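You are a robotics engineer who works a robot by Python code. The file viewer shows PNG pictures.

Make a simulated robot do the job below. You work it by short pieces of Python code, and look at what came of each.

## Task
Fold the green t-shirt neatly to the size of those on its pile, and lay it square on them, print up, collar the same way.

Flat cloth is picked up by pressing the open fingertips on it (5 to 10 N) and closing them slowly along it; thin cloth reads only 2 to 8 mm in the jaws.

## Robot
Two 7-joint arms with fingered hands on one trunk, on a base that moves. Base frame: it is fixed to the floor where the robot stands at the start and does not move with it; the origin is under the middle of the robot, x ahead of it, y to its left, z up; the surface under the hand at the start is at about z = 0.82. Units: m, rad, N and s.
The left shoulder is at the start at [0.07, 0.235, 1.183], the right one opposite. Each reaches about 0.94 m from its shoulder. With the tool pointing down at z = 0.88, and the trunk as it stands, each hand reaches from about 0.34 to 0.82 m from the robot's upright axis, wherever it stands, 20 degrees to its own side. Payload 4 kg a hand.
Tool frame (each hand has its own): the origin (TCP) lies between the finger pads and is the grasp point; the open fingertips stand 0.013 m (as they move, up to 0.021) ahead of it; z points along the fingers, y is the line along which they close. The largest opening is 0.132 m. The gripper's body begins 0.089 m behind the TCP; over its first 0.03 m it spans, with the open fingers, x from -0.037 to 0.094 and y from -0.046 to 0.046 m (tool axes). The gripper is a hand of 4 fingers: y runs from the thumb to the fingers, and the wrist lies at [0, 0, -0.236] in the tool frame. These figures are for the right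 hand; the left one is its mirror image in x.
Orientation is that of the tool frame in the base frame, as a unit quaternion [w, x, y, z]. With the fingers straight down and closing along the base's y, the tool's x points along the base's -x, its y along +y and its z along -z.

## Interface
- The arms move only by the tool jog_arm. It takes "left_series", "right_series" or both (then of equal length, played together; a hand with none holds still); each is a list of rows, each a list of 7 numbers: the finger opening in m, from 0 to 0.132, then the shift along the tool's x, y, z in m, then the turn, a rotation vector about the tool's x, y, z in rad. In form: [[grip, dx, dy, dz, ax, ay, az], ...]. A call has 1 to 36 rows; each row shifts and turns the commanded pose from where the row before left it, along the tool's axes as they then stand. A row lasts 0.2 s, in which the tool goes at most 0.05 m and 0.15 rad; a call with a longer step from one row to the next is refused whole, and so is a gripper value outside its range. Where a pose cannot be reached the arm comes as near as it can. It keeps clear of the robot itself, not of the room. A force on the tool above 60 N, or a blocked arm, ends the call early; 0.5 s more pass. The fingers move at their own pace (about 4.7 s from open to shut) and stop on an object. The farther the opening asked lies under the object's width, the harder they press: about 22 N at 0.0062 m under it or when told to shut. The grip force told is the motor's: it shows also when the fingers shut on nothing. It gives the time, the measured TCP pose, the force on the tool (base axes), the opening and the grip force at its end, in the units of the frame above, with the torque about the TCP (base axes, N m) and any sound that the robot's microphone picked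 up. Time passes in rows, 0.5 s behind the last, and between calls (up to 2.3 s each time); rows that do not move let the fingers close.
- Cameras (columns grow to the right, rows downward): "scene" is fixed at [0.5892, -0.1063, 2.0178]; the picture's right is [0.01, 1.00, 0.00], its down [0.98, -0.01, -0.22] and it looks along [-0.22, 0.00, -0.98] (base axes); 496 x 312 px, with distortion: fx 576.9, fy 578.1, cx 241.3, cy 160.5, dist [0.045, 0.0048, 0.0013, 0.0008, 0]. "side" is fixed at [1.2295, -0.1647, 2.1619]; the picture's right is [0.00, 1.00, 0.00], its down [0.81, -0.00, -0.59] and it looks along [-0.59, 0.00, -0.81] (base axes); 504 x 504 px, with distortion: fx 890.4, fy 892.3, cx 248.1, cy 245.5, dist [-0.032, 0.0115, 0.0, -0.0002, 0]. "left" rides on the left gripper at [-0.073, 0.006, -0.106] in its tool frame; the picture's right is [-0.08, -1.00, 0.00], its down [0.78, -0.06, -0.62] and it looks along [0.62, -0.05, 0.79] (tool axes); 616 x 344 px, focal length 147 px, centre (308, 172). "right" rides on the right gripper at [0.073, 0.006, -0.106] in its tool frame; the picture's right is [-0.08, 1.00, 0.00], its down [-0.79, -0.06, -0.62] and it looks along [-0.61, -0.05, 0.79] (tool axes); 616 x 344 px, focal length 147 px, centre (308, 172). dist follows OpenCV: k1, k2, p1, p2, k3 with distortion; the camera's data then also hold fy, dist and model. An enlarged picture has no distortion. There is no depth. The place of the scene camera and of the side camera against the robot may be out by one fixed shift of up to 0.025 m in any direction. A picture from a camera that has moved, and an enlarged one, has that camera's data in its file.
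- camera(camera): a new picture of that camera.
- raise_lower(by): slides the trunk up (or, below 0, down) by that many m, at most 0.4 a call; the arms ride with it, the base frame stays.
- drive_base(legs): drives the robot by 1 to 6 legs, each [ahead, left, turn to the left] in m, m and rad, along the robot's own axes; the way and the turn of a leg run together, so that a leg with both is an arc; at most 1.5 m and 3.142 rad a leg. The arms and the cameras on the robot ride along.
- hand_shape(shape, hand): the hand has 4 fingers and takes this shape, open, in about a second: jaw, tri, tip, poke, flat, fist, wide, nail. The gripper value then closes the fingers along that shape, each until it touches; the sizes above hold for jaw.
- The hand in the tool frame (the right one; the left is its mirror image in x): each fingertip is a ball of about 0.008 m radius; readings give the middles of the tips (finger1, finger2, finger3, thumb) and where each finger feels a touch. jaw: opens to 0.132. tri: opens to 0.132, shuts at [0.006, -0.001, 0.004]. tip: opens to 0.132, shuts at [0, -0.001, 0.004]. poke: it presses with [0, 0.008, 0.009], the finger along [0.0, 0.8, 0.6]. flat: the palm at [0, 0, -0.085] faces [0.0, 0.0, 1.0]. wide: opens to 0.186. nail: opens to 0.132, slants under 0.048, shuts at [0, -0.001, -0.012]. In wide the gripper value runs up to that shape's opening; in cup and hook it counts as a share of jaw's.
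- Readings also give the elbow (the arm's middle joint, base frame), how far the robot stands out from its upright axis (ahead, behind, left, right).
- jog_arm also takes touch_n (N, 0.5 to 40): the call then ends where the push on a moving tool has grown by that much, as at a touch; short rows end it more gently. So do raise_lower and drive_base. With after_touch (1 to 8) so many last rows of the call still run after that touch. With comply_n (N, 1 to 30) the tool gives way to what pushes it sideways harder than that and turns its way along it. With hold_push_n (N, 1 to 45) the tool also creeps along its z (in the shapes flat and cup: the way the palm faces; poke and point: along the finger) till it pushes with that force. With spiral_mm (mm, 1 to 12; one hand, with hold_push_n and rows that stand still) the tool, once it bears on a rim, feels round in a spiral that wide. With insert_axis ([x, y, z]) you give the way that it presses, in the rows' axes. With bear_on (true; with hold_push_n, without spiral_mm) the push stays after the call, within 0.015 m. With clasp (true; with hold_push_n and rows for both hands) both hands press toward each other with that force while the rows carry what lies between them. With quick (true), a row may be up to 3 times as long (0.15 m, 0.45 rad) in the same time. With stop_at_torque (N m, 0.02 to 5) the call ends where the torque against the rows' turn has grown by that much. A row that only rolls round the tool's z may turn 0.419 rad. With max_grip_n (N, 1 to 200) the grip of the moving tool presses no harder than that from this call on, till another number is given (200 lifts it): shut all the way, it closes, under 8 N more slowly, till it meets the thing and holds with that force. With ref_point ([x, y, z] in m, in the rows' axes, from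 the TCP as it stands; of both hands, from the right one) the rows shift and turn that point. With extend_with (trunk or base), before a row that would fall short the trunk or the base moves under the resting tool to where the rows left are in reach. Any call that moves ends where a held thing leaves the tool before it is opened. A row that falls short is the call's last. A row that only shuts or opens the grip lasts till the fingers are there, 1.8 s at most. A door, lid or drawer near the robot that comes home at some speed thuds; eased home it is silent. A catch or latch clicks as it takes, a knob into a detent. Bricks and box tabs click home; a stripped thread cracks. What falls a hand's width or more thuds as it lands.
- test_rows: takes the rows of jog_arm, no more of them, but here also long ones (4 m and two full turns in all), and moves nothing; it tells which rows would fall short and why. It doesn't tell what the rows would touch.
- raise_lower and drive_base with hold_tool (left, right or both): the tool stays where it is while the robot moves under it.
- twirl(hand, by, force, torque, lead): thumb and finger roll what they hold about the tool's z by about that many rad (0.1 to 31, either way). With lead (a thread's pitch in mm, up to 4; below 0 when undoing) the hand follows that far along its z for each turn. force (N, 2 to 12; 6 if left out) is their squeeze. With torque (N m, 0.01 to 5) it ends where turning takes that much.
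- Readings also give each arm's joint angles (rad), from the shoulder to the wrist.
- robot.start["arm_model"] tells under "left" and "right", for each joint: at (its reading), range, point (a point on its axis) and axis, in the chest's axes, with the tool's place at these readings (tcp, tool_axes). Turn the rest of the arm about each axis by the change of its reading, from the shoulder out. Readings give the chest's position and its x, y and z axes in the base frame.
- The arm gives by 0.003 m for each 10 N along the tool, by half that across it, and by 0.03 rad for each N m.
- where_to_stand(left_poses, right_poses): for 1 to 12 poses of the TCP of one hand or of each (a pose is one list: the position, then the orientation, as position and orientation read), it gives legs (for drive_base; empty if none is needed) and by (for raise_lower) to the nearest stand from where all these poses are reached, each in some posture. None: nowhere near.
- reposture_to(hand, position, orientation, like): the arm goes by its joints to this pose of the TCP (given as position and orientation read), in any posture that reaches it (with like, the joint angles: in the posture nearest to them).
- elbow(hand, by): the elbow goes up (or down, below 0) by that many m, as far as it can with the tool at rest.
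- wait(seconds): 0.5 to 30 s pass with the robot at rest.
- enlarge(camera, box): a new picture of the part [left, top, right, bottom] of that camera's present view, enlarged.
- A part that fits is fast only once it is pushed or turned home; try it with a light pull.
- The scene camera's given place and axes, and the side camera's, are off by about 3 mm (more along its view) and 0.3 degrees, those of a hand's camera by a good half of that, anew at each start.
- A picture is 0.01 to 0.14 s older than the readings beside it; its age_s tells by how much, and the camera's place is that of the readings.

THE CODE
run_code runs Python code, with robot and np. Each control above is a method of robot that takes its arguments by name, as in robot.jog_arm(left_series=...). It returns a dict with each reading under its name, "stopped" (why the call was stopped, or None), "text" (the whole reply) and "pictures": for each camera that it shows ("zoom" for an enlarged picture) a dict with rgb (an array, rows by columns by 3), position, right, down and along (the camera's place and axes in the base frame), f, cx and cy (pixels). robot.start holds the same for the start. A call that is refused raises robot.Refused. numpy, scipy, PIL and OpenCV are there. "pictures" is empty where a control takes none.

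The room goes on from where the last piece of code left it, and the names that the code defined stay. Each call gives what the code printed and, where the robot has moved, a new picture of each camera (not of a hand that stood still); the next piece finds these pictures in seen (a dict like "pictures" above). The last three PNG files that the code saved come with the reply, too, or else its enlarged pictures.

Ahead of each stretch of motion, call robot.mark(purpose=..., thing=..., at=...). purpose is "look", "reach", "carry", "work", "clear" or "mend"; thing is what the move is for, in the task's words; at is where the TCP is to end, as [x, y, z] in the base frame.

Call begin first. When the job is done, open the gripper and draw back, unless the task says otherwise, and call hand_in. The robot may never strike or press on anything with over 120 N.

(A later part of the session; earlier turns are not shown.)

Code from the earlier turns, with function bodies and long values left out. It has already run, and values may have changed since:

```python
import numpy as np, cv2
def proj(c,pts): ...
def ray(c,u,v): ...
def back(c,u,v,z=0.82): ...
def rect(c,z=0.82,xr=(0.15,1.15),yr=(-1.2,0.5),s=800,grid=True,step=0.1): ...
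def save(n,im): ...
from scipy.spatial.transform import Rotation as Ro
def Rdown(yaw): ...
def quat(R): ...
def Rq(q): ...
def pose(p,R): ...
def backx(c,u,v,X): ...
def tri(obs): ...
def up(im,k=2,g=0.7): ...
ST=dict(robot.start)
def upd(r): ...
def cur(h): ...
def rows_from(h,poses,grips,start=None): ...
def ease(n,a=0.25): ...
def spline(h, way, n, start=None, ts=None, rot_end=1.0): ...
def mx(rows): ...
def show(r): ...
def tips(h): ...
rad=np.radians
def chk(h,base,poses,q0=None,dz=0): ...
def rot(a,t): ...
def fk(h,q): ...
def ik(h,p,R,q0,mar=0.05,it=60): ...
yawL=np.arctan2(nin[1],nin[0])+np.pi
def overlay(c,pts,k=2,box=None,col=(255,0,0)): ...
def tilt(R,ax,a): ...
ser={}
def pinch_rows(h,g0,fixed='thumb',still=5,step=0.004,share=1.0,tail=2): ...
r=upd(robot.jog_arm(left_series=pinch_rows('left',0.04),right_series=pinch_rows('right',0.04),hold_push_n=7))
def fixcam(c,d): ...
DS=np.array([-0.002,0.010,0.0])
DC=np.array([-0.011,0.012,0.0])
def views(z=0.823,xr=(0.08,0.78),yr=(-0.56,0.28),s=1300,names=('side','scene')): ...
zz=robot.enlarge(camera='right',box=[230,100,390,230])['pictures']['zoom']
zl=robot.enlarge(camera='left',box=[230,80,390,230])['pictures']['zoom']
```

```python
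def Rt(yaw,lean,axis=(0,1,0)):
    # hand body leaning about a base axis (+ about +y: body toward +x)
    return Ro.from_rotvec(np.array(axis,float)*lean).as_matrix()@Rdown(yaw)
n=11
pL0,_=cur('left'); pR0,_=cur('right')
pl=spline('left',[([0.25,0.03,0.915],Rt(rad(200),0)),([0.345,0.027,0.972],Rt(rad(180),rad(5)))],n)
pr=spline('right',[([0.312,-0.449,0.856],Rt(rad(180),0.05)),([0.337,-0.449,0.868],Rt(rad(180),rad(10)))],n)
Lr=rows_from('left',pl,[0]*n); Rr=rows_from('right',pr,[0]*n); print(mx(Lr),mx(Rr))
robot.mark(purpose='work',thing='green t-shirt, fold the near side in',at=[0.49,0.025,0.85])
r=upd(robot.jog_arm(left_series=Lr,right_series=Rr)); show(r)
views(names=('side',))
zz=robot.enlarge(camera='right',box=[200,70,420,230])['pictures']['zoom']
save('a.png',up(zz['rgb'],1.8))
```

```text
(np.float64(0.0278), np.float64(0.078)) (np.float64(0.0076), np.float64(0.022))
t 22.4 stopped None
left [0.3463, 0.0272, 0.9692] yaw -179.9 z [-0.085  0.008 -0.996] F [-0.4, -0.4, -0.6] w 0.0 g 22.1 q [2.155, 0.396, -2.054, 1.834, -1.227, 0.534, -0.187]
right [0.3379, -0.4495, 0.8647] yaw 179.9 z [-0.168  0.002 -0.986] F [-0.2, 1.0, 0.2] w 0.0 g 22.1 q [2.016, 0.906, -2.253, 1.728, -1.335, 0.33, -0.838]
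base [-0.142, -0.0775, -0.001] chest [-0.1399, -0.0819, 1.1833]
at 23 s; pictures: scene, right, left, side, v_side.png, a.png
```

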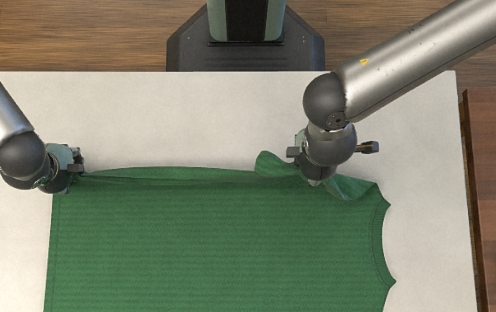

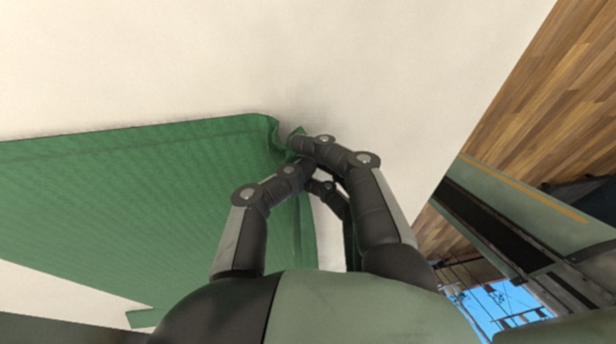

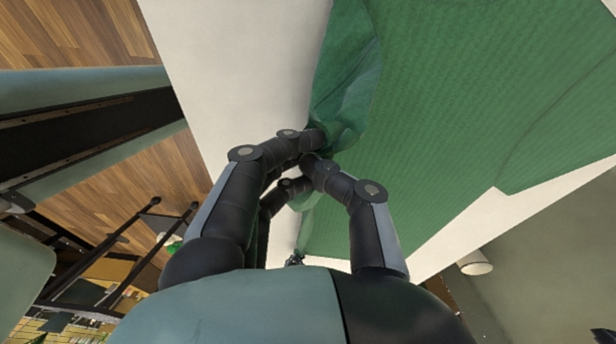

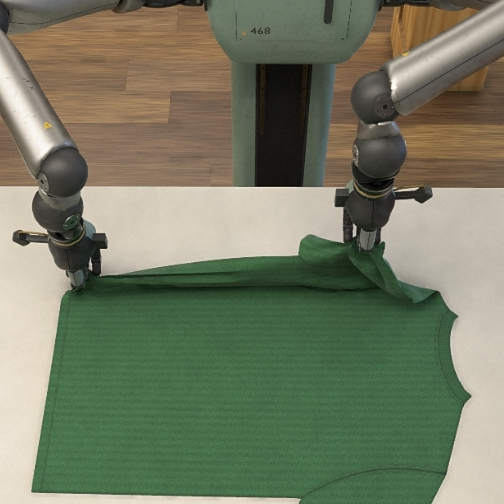

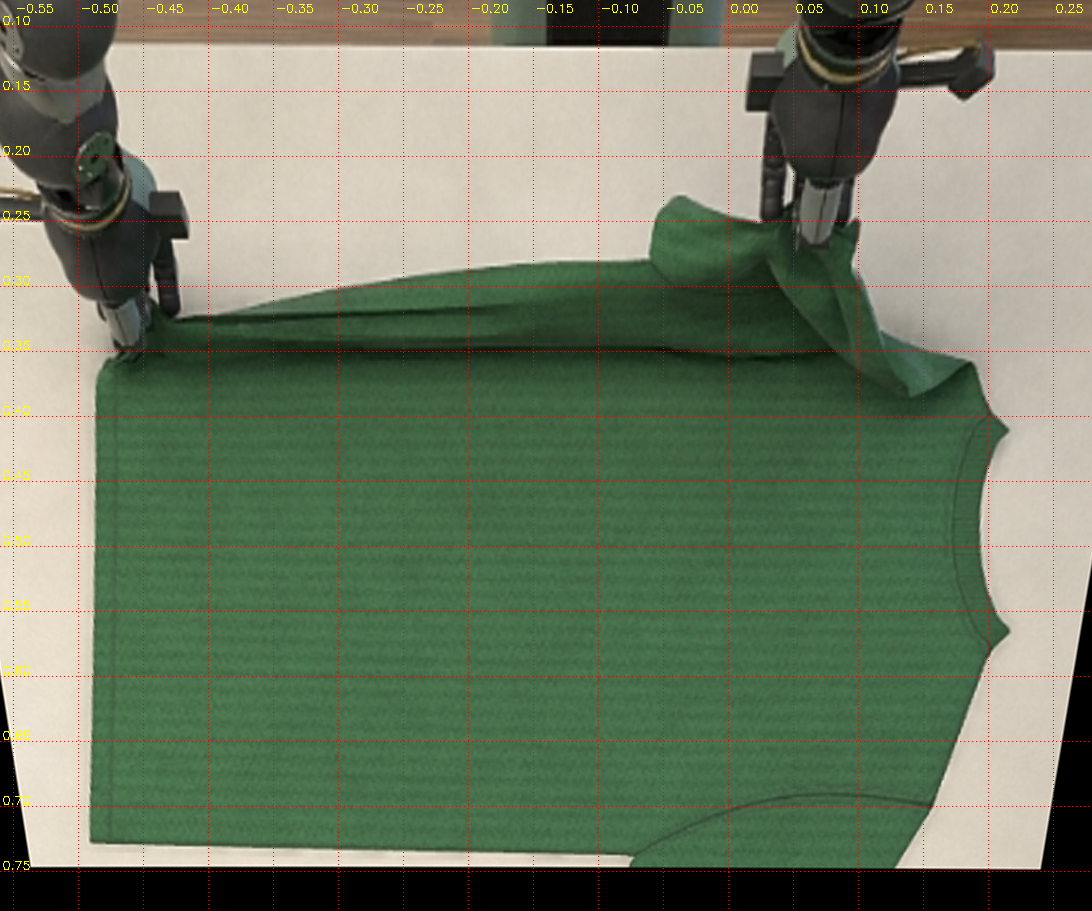

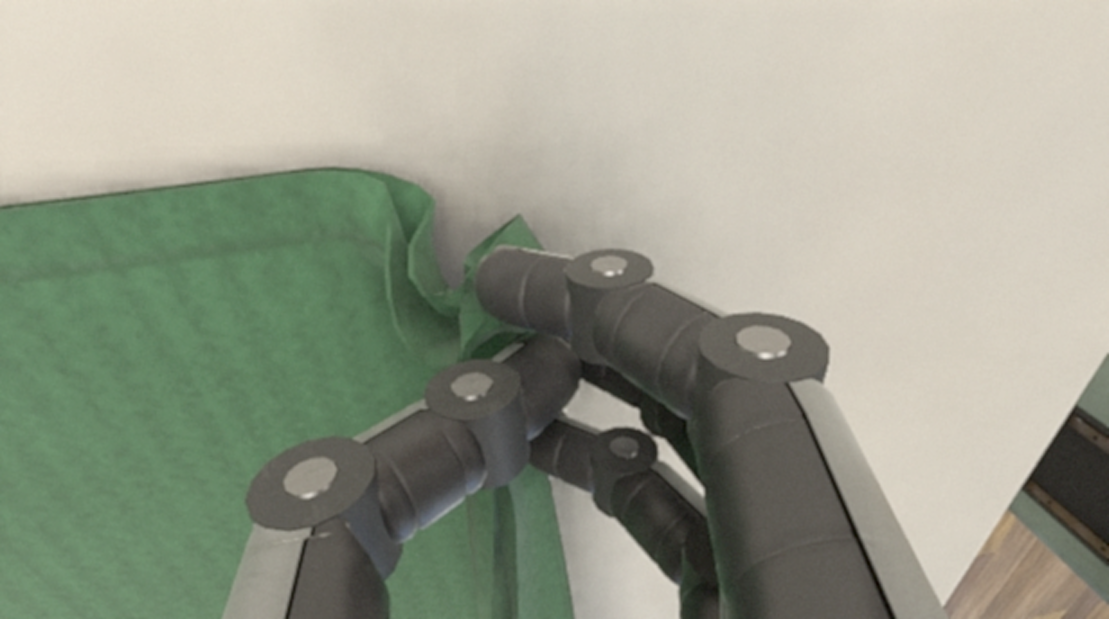

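```python
zs=robot.enlarge(camera='side',box=[30,190,480,350])['pictures']['zoom']
zs2=robot.enlarge(camera='side',box=[270,200,460,330])['pictures']['zoom']
zc=robot.enlarge(camera='scene',box=[230,110,410,230])['pictures']['zoom']
zl=robot.enlarge(camera='left',box=[220,0,460,280])['pictures']['zoom']
save('a.png',up(zs2['rgb'],2)); save('b.png',up(zc['rgb'],2)); save('c.png',up(zl['rgb'],2))
```

```text
at 23 s; pictures: a.png, b.png, c.png
```

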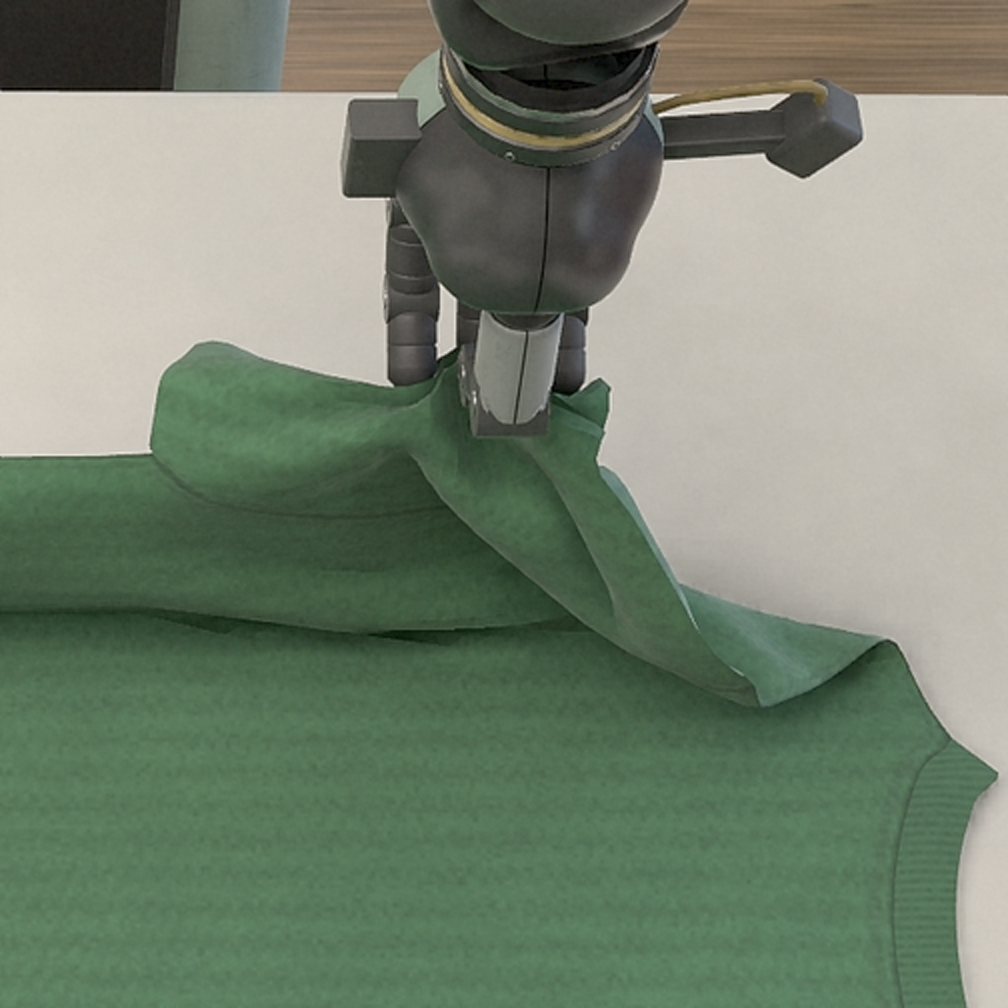

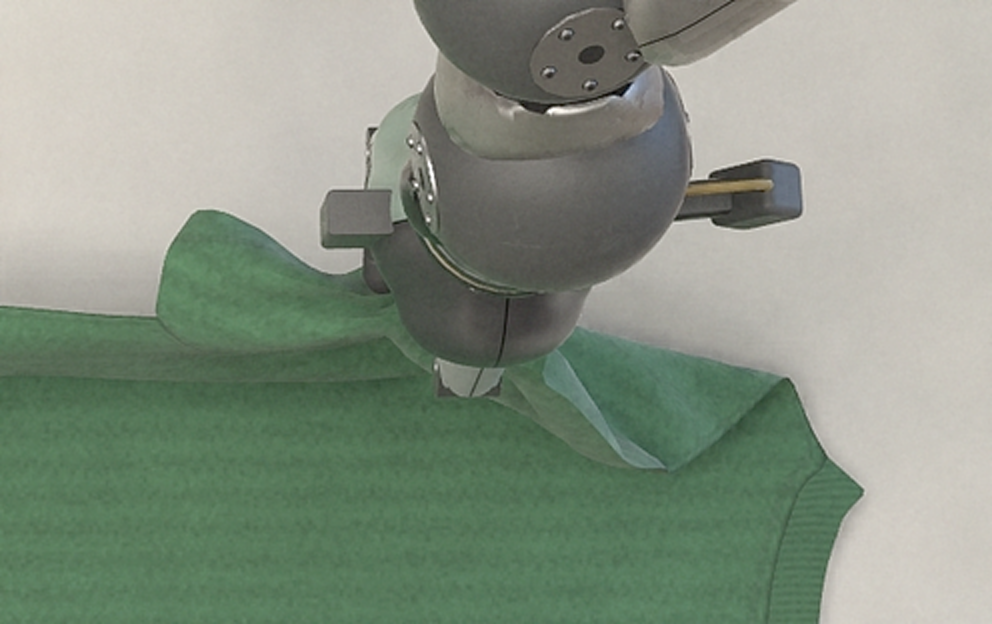

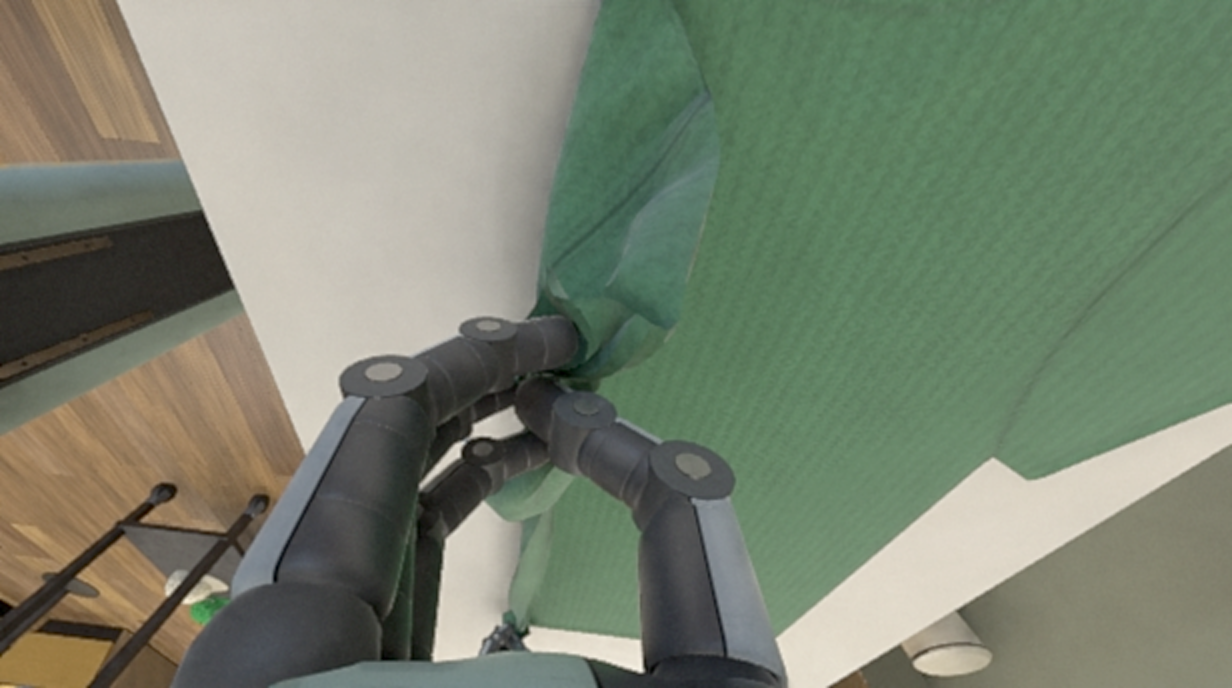

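```python
n=12
pl=spline('left',[([0.435,0.03,0.925],Rt(rad(163),rad(10))),([0.492,0.032,0.855],Rt(rad(150),rad(14)))],n)
pr=spline('right',[([0.364,-0.451,0.864],Rt(rad(180),rad(18))),([0.385,-0.452,0.853],Rt(rad(180),rad(25)))],n)
Lr=rows_from('left',pl,[0]*n); Rr=rows_from('right',pr,[0]*n); print(mx(Lr),mx(Rr))
t=robot.test_rows(left_series=Lr,right_series=Rr)['text']; print(t)
if t.startswith('every row'):
    r=upd(robot.jog_arm(left_series=Lr,right_series=Rr)); show(r)
    views()
    zz=robot.enlarge(camera='right',box=[200,70,420,230])['pictures']['zoom']
    save('a.png',up(zz['rgb'],1.8))
```

```text
(np.float64(0.0222), np.float64(0.064)) (np.float64(0.0058), np.float64(0.03))
every row is in reach
left fingertips at the last pose, as now bent (base frame): [[0.506, 0.049, 0.851], [0.479, 0.038, 0.85], [0.481, 0.011, 0.855], [0.493, 0.03, 0.854]]
right fingertips at the last pose, as now bent (base frame): [[0.389, -0.475, 0.851], [0.369, -0.452, 0.852], [0.384, -0.429, 0.851], [0.385, -0.452, 0.853]]
t 25.6 stopped None
left [0.4925, 0.0308, 0.8545] yaw 149.1 z [-0.24  -0.005 -0.971] F [-0.4, -0.7, -0.2] w 0.0 g 21.4 q [1.792, -0.075, -2.52, 0.791, -1.141, 1.002, -1.232]
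right [0.3853, -0.4515, 0.8529] yaw -180.0 z [-0.424  0.001 -0.906] F [0.0, 0.5, 0.6] w 0.0 g 21.8 q [1.88, 0.457, -2.536, 1.126, -1.377, 0.826, -1.152]
base [-0.142, -0.0775, -0.001] chest [-0.1388, -0.0818, 1.1835]
at 26 s; pictures: scene, right, left, side, v_side.png, v_scene.png, a.png
```

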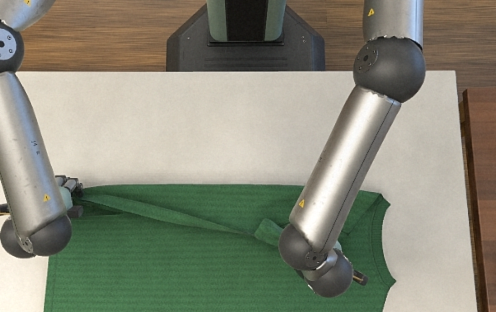

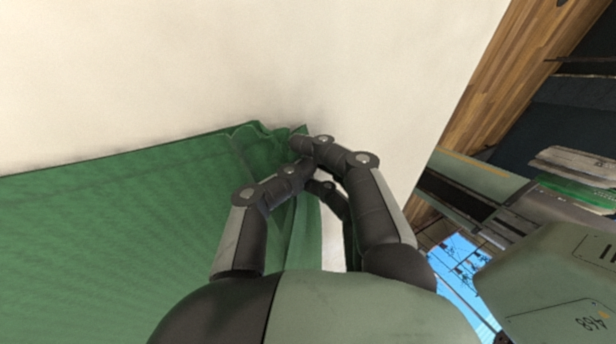

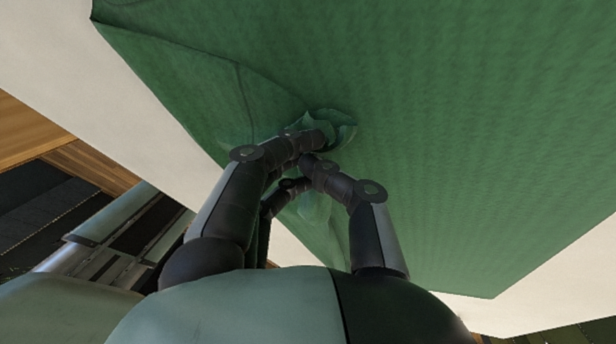

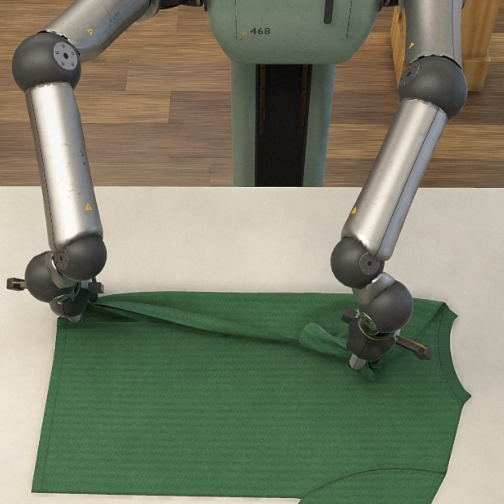

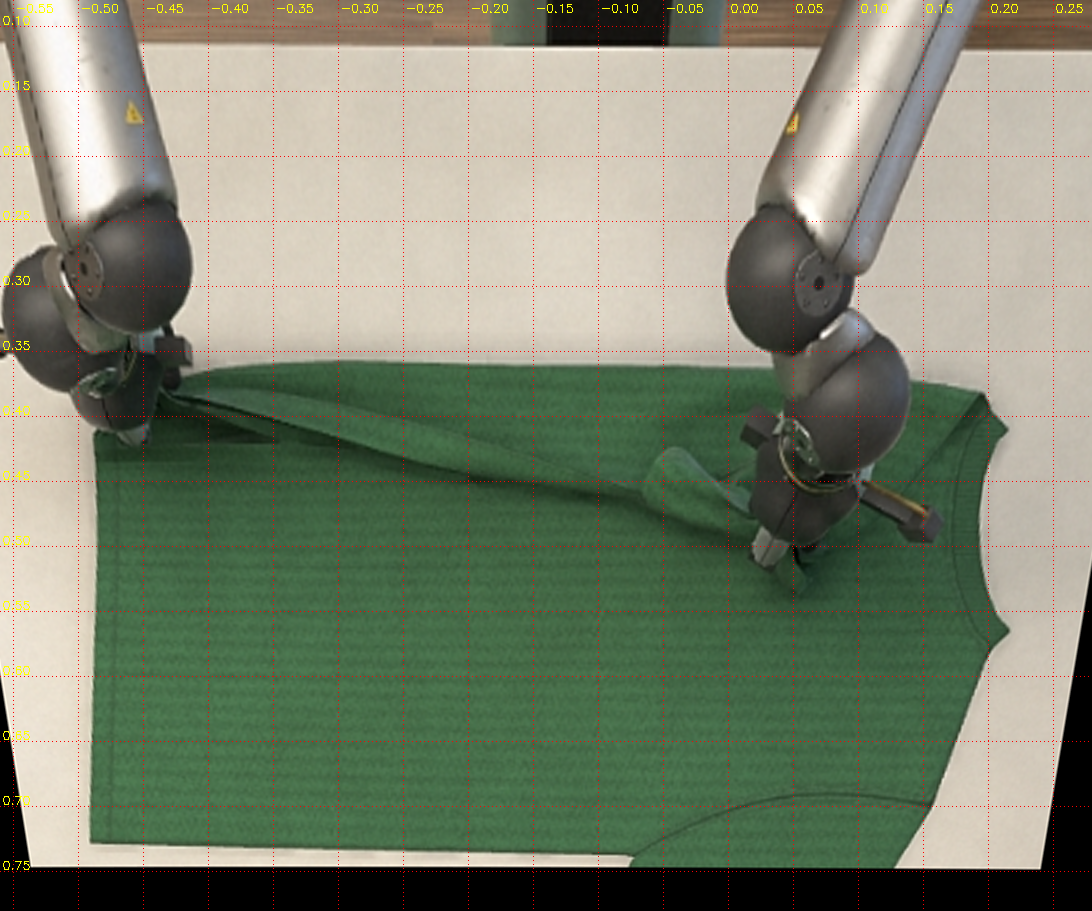

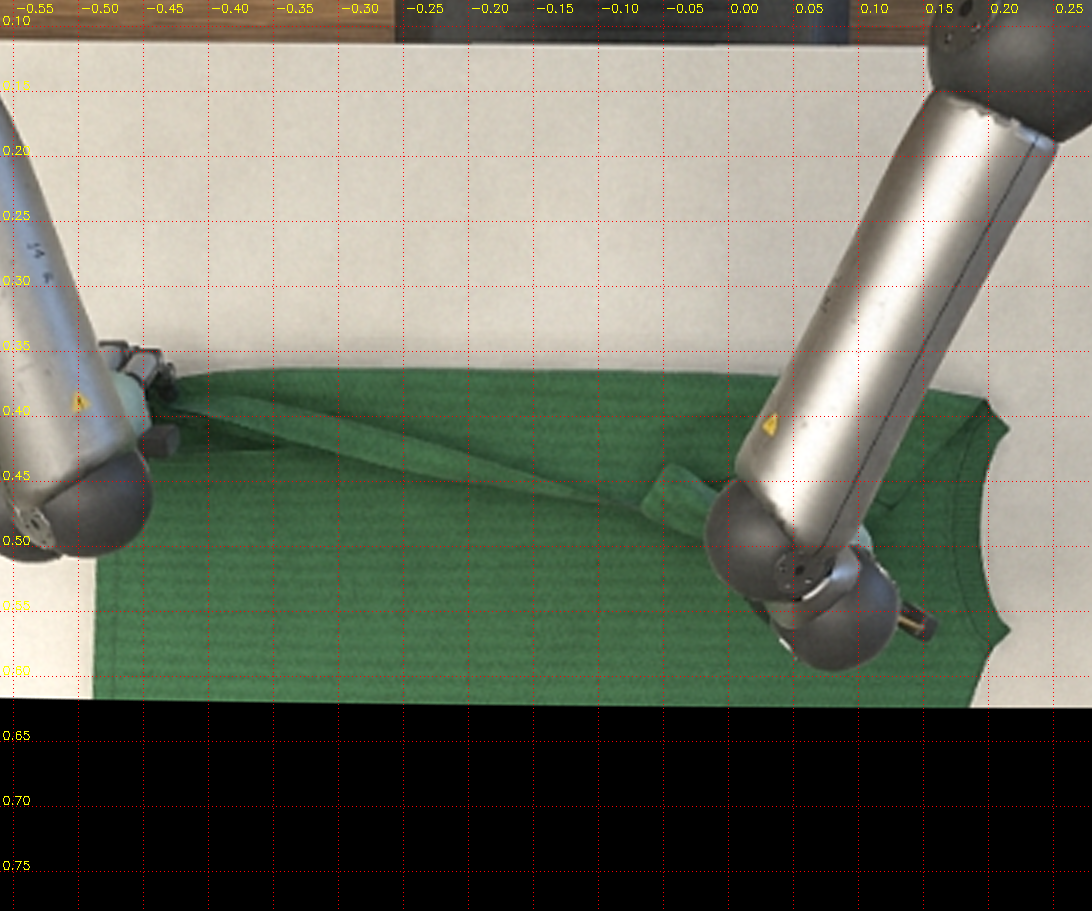

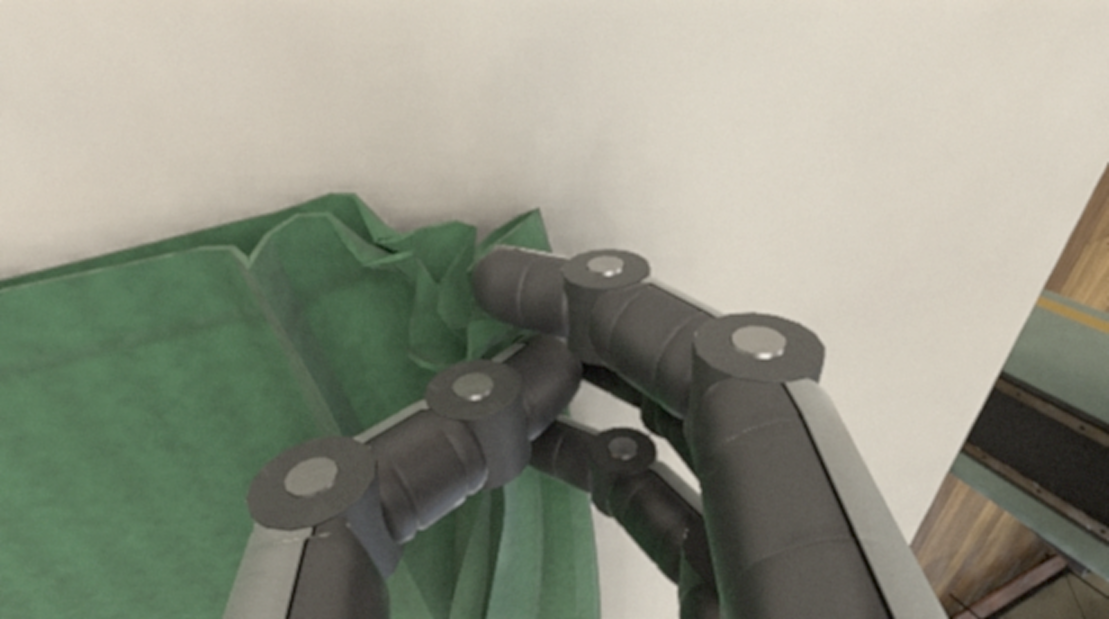

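```python
n=12
pl=spline('left',[([0.43,0.03,0.92],Rt(rad(165),rad(9))),([0.35,0.022,0.945],Rt(rad(180),rad(4)))],n)
pr=spline('right',[([0.343,-0.449,0.862],Rt(rad(180),rad(12))),([0.298,-0.448,0.8425],Rt(rad(180),0.03))],n)
Lr=rows_from('left',pl,[0]*n); Rr=rows_from('right',pr,[0]*n); print(mx(Lr),mx(Rr))
robot.mark(purpose='mend',thing='green t-shirt, bunched near hem corner',at=[0.275,-0.448,0.841])
r=upd(robot.jog_arm(left_series=Lr,right_series=Rr)); show(r)
p,R=cur('right'); gs=[0,0,0]+list(np.arange(1,12)*0.004)+[0.044]
sh=[0,0]+list(np.arange(1,12)*0.002)+[0.022,0.022]
r=upd(robot.jog_arm(right_series=rows_from('right',[(p+np.array([-s,0,0]),R) for s in sh],gs),hold_push_n=3)); show(r)
views(names=('side',))
zz=robot.enlarge(camera='right',box=[200,70,420,230])['pictures']['zoom']
save('a.png',up(zz['rgb'],1.8))
```

```text
(np.float64(0.0203), np.float64(0.063)) (np.float64(0.0116), np.float64(0.049))
t 28.8 stopped None
left [0.3493, 0.0222, 0.9455] yaw -179.9 z [-0.075  0.004 -0.997] F [-0.2, 0.1, -0.5] w 0.0 g 22.0 q [2.107, 0.387, -2.063, 1.831, -1.196, 0.478, -0.173]
right [0.2979, -0.4483, 0.8435] yaw 180.0 z [-0.034 -0.003 -0.999] F [0.8, 0.0, 3.1] w 0.0 g 21.9 q [2.086, 1.079, -2.327, 2.011, -1.232, 0.112, -0.716]
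base [-0.1419, -0.0775, -0.001] chest [-0.1403, -0.0818, 1.1836]
t 32.7 stopped None
left [0.3494, 0.0219, 0.9457] yaw -180.0 z [-0.075  0.004 -0.997] F [-0.2, 0.1, -0.4] w 0.0 g 22.0 q [2.107, 0.386, -2.061, 1.829, -1.197, 0.478, -0.176]
right [0.2755, -0.4487, 0.8411] yaw 180.0 z [-0.035 -0.004 -0.999] F [-0.1, -0.2, 0.5] w 0.0443 g 0.0 q [2.1, 1.134, -2.33, 2.084, -1.253, 0.079, -0.698]
base [-0.1419, -0.0775, -0.001] chest [-0.1403, -0.0821, 1.1835]
at 33 s; pictures: scene, right, left, side, v_side.png, a.png
```

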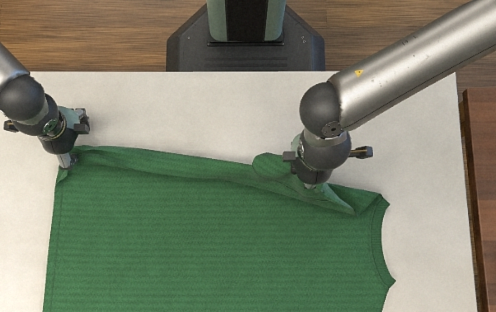

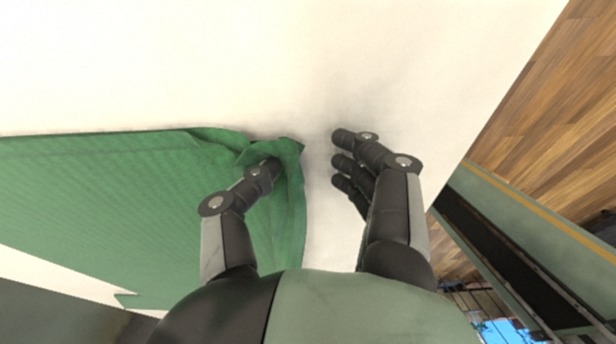

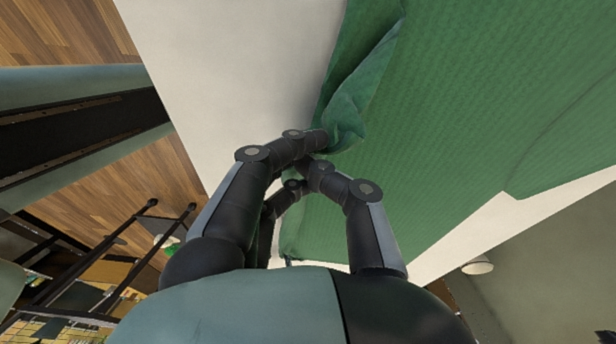

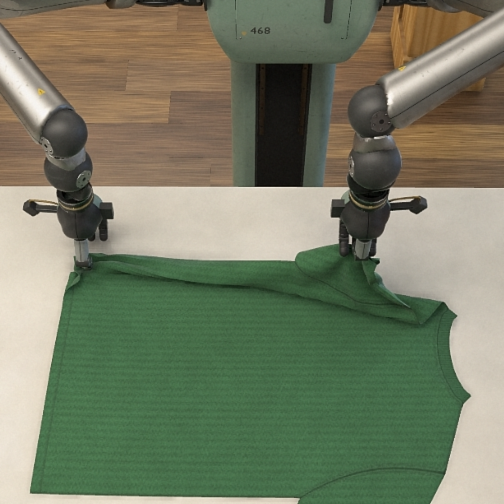

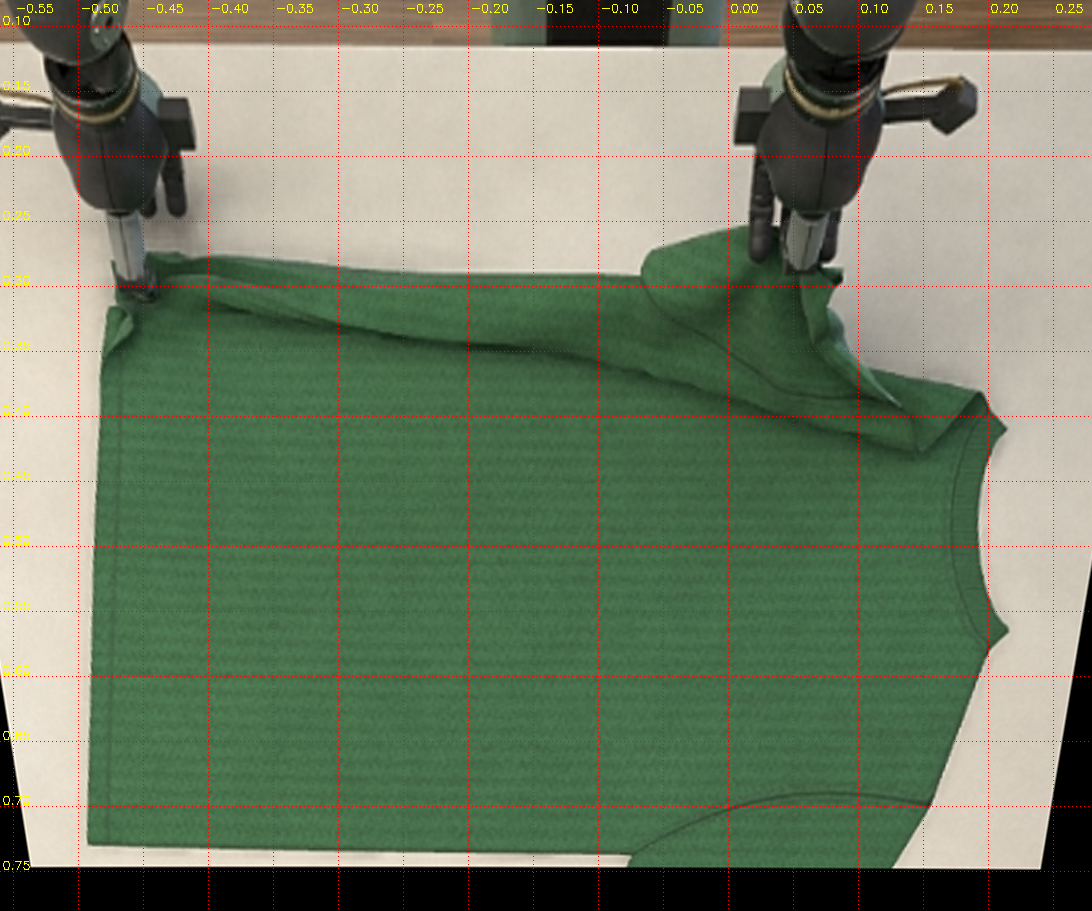

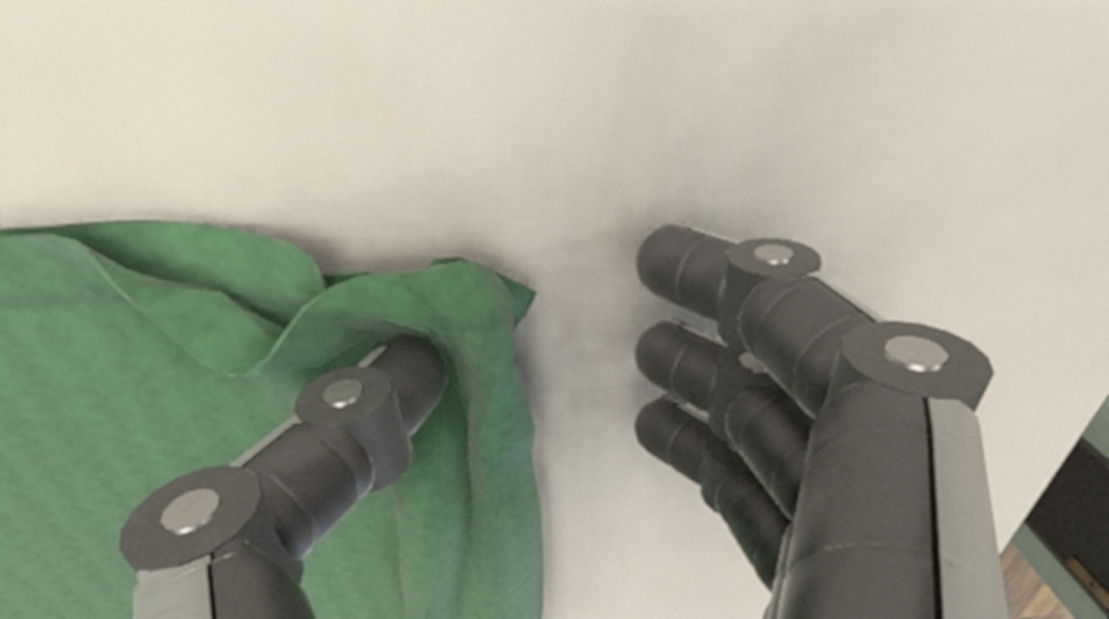

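```python
show(ST); print(tips('right'))
zr=robot.enlarge(camera='right',box=[220,110,340,200])['pictures']['zoom']
zs=robot.enlarge(camera='side',box=[50,225,140,315])['pictures']['zoom']
zc=robot.enlarge(camera='scene',box=[35,120,135,200])['pictures']['zoom']
save('a.png',up(zr['rgb'],2)); save('b.png',up(zs['rgb'],2)); save('c.png',up(zc['rgb'],2))
print('corner',back(zz,535/1.8,292/1.8,0.828),'edge',back(zz,530/1.8,430/1.8,0.828),back(zz,542/1.8,600/1.8,0.828))
```

```text
t 32.7 stopped None
left [0.3494, 0.0219, 0.9457] yaw -180.0 z [-0.075  0.004 -0.997] F [-0.2, 0.1, -0.4] w 0.0 g 22.0 q [2.107, 0.386, -2.061, 1.829, -1.197, 0.478, -0.176]
right [0.2755, -0.4487, 0.8411] yaw 180.0 z [-0.035 -0.004 -0.999] F [-0.1, -0.2, 0.5] w 0.0443 g 0.0 q [2.1, 1.134, -2.33, 2.084, -1.253, 0.079, -0.698]
base [-0.1419, -0.0775, -0.001] chest [-0.1403, -0.0821, 1.1835]
[[ 0.24539767 -0.47122428  0.83595639]
 [ 0.2450351  -0.44851979  0.83697354]
 [ 0.24554016 -0.42581918  0.83705944]
 [ 0.30750572 -0.44891131  0.83786746]]
corner [ 0.27659717 -0.45982408  0.828     ] edge [ 0.28176829 -0.41763861  0.828     ] [ 0.28521265 -0.33483771  0.828     ]
at 33 s; pictures: a.png, b.png, c.png
```

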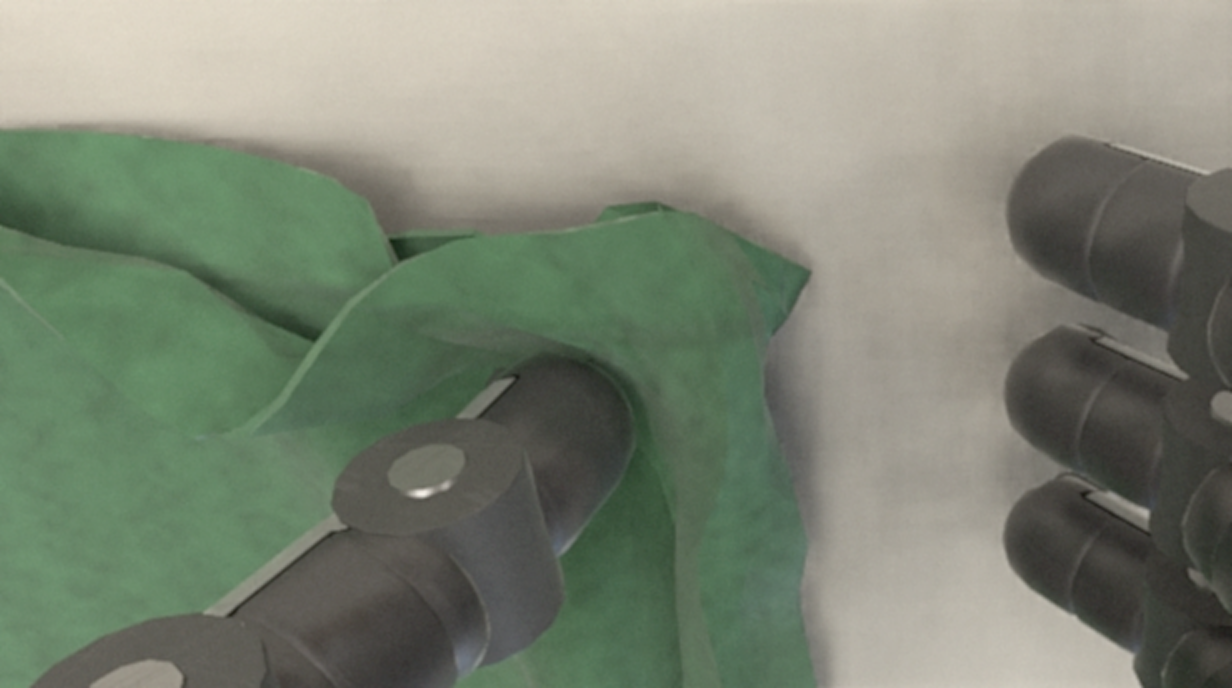

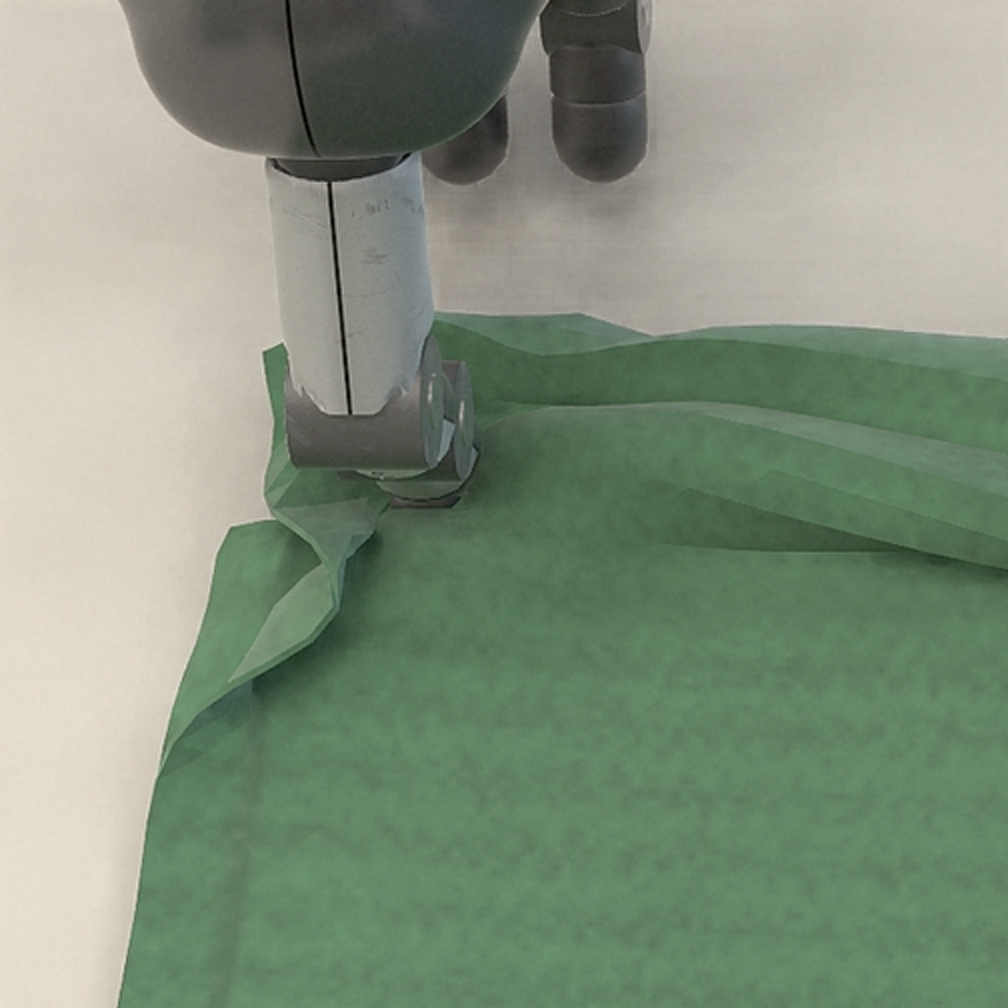

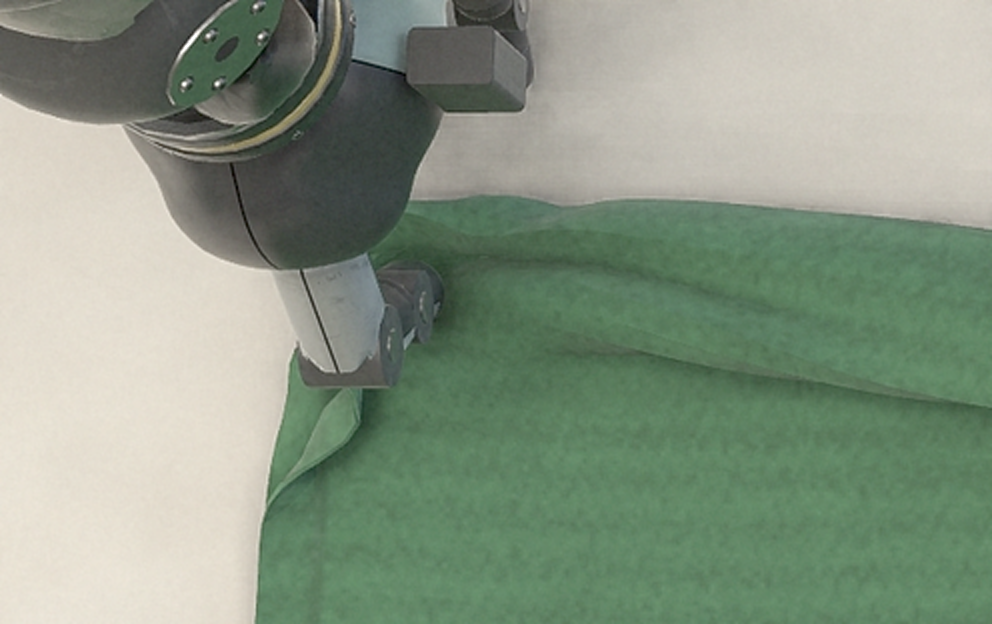

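```python
n=10
pl=spline('left',[([0.305,0.02,0.945],Rt(rad(190),rad(0))),([0.245,0.02,0.89],Rt(rad(203),0))],n)
pr=spline('right',[([0.273,-0.449,0.858],Rt(rad(183),0.03)),([0.262,-0.455,0.868],Rt(rad(195),0.03))],n)
Lr=rows_from('left',pl,[0]*n); Rr=rows_from('right',pr,[0.044]*3+list(np.linspace(0.04,0.02,6))+[0.02]); print(mx(Lr),mx(Rr))
robot.mark(purpose='mend',thing='green t-shirt, near hem corner',at=[0.262,-0.455,0.84])
r=upd(robot.jog_arm(left_series=Lr,right_series=Rr)); show(r)
views(names=('side',))
zz=robot.enlarge(camera='right',box=[200,70,420,230])['pictures']['zoom']
save('a.png',up(zz['rgb'],1.8))
```

```text
(np.float64(0.0209), np.float64(0.063)) (np.float64(0.0074), np.float64(0.04))
t 35.4 stopped None
left [0.2444, 0.0197, 0.8894] yaw -157.2 z [ 0. -0. -1.] F [-0.1, 0.0, 0.1] w 0.0 g 21.9 q [2.009, 0.468, -1.991, 2.262, -1.161, 0.166, 0.576]
right [0.2625, -0.4554, 0.8684] yaw -164.8 z [-0.029  0.005 -1.   ] F [0.0, 0.1, -0.5] w 0.0193 g 0.0 q [2.183, 1.206, -2.313, 2.14, -1.339, 0.11, -0.972]
base [-0.1419, -0.0775, -0.001] chest [-0.1406, -0.0821, 1.1834]
at 35 s; pictures: scene, right, left, side, v_side.png, a.png
```

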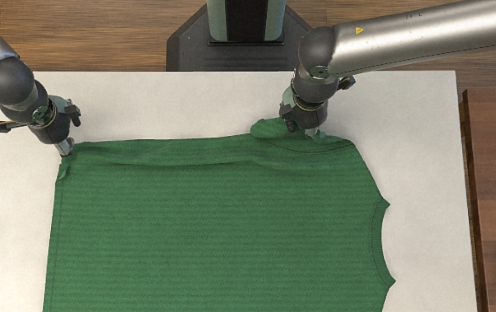

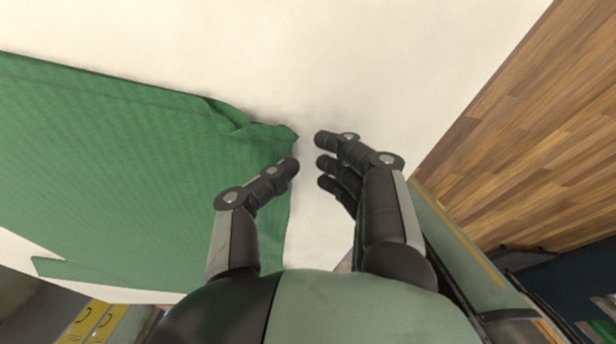

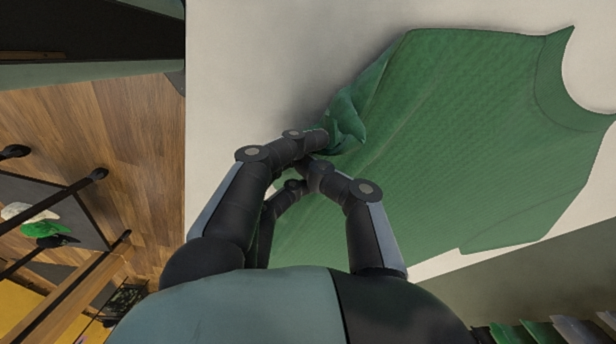

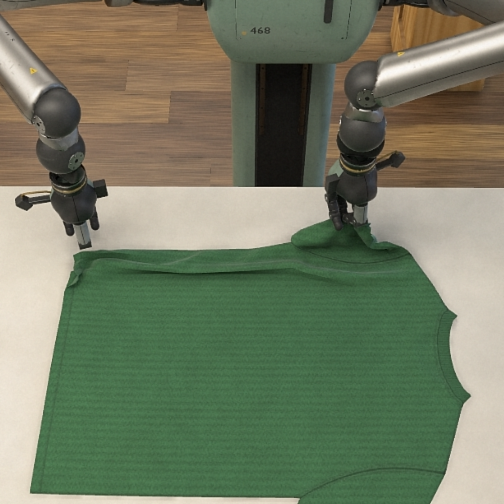

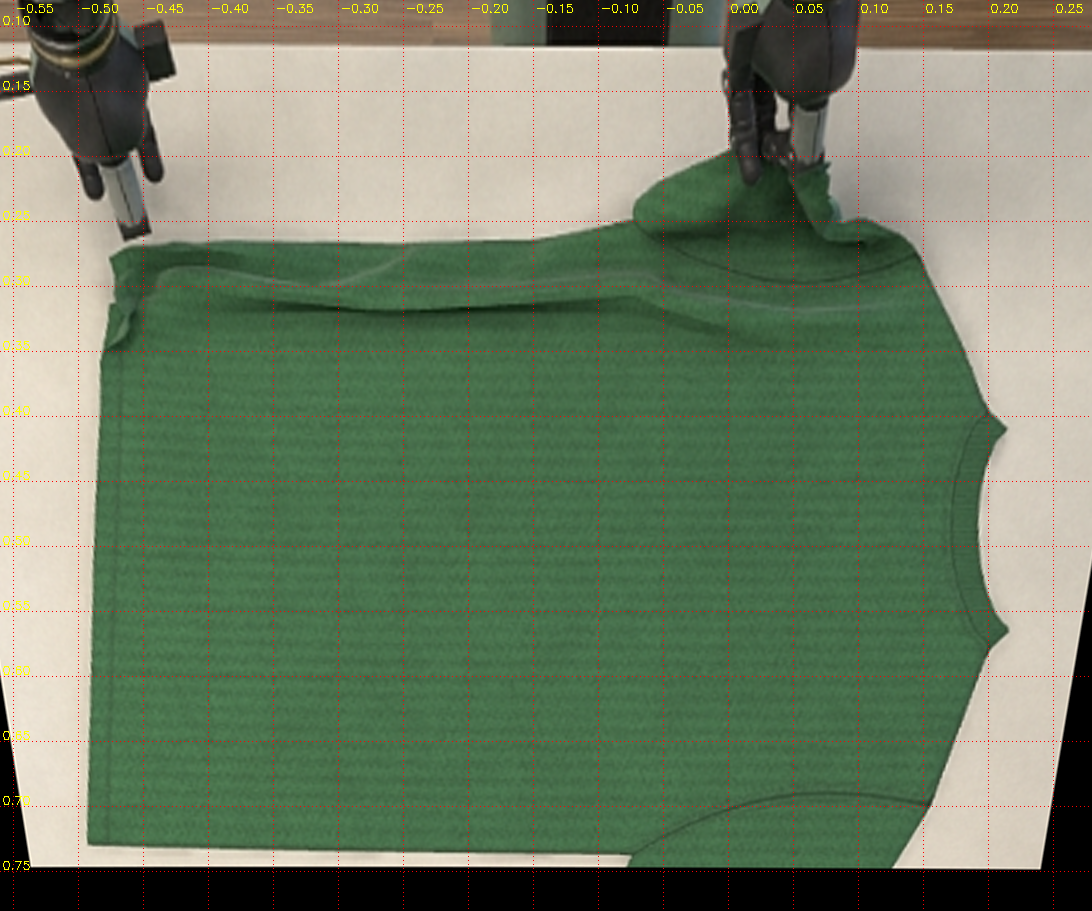

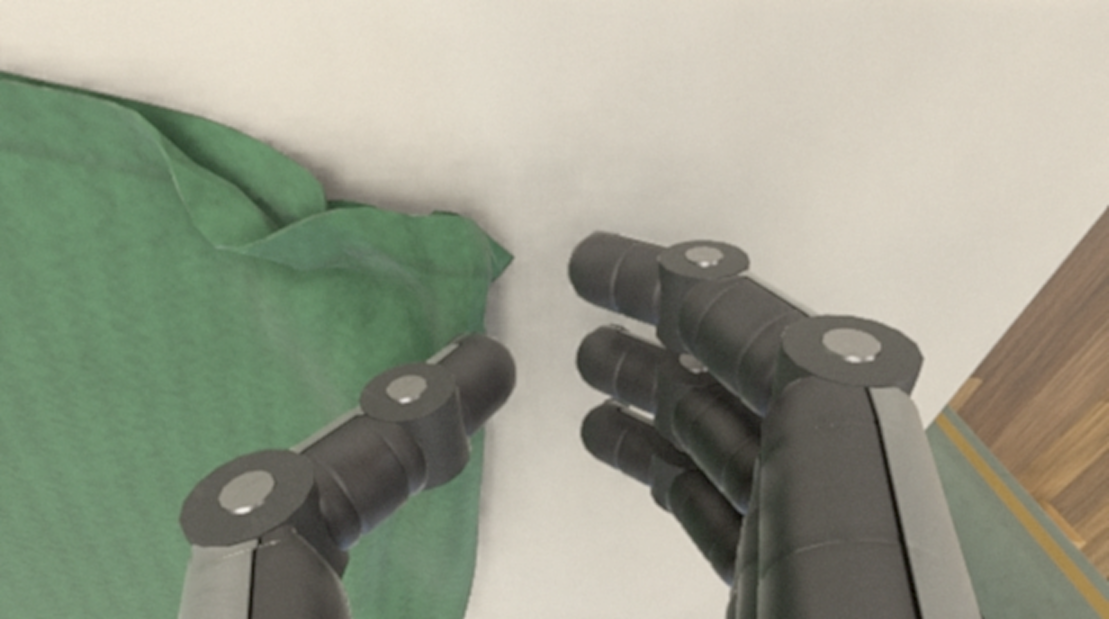

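```python
print(tri([(zz,513/1.8,258/1.8),(zr,811/2,270/2)]), tri([(zz,513/1.8,258/1.8),(fixcam(zs,DS),263/2,352/2)]))
print(tri([(zz,462/1.8,213/1.8),(zr,665/2,207/2)]),tri([(zz,326/1.8,205/1.8),(zr,392/2,245/2)]))
print(tips('right'))
save('a.png',rect(zz,z=0.83,xr=(0.2,0.4),yr=(-0.52,-0.32),s=4000,step=0.02))
zs=robot.enlarge(camera='side',box=[50,225,140,315])['pictures']['zoom']
save('b.png',up(zs['rgb'],2))
```

```text
[ 0.27461943 -0.48309927  0.87408226] [ 0.27795319 -0.46817843  0.82909885]
[ 0.28434873 -0.48997425  0.87542856] [ 0.31566418 -0.47531608  0.84639488]
[[ 0.25399223 -0.48161085  0.8653244 ]
 [ 0.24725695 -0.45918437  0.86482538]
 [ 0.24069639 -0.43743197  0.86401797]
 [ 0.27646693 -0.45095572  0.86611237]]
at 35 s; pictures: a.png, b.png
```

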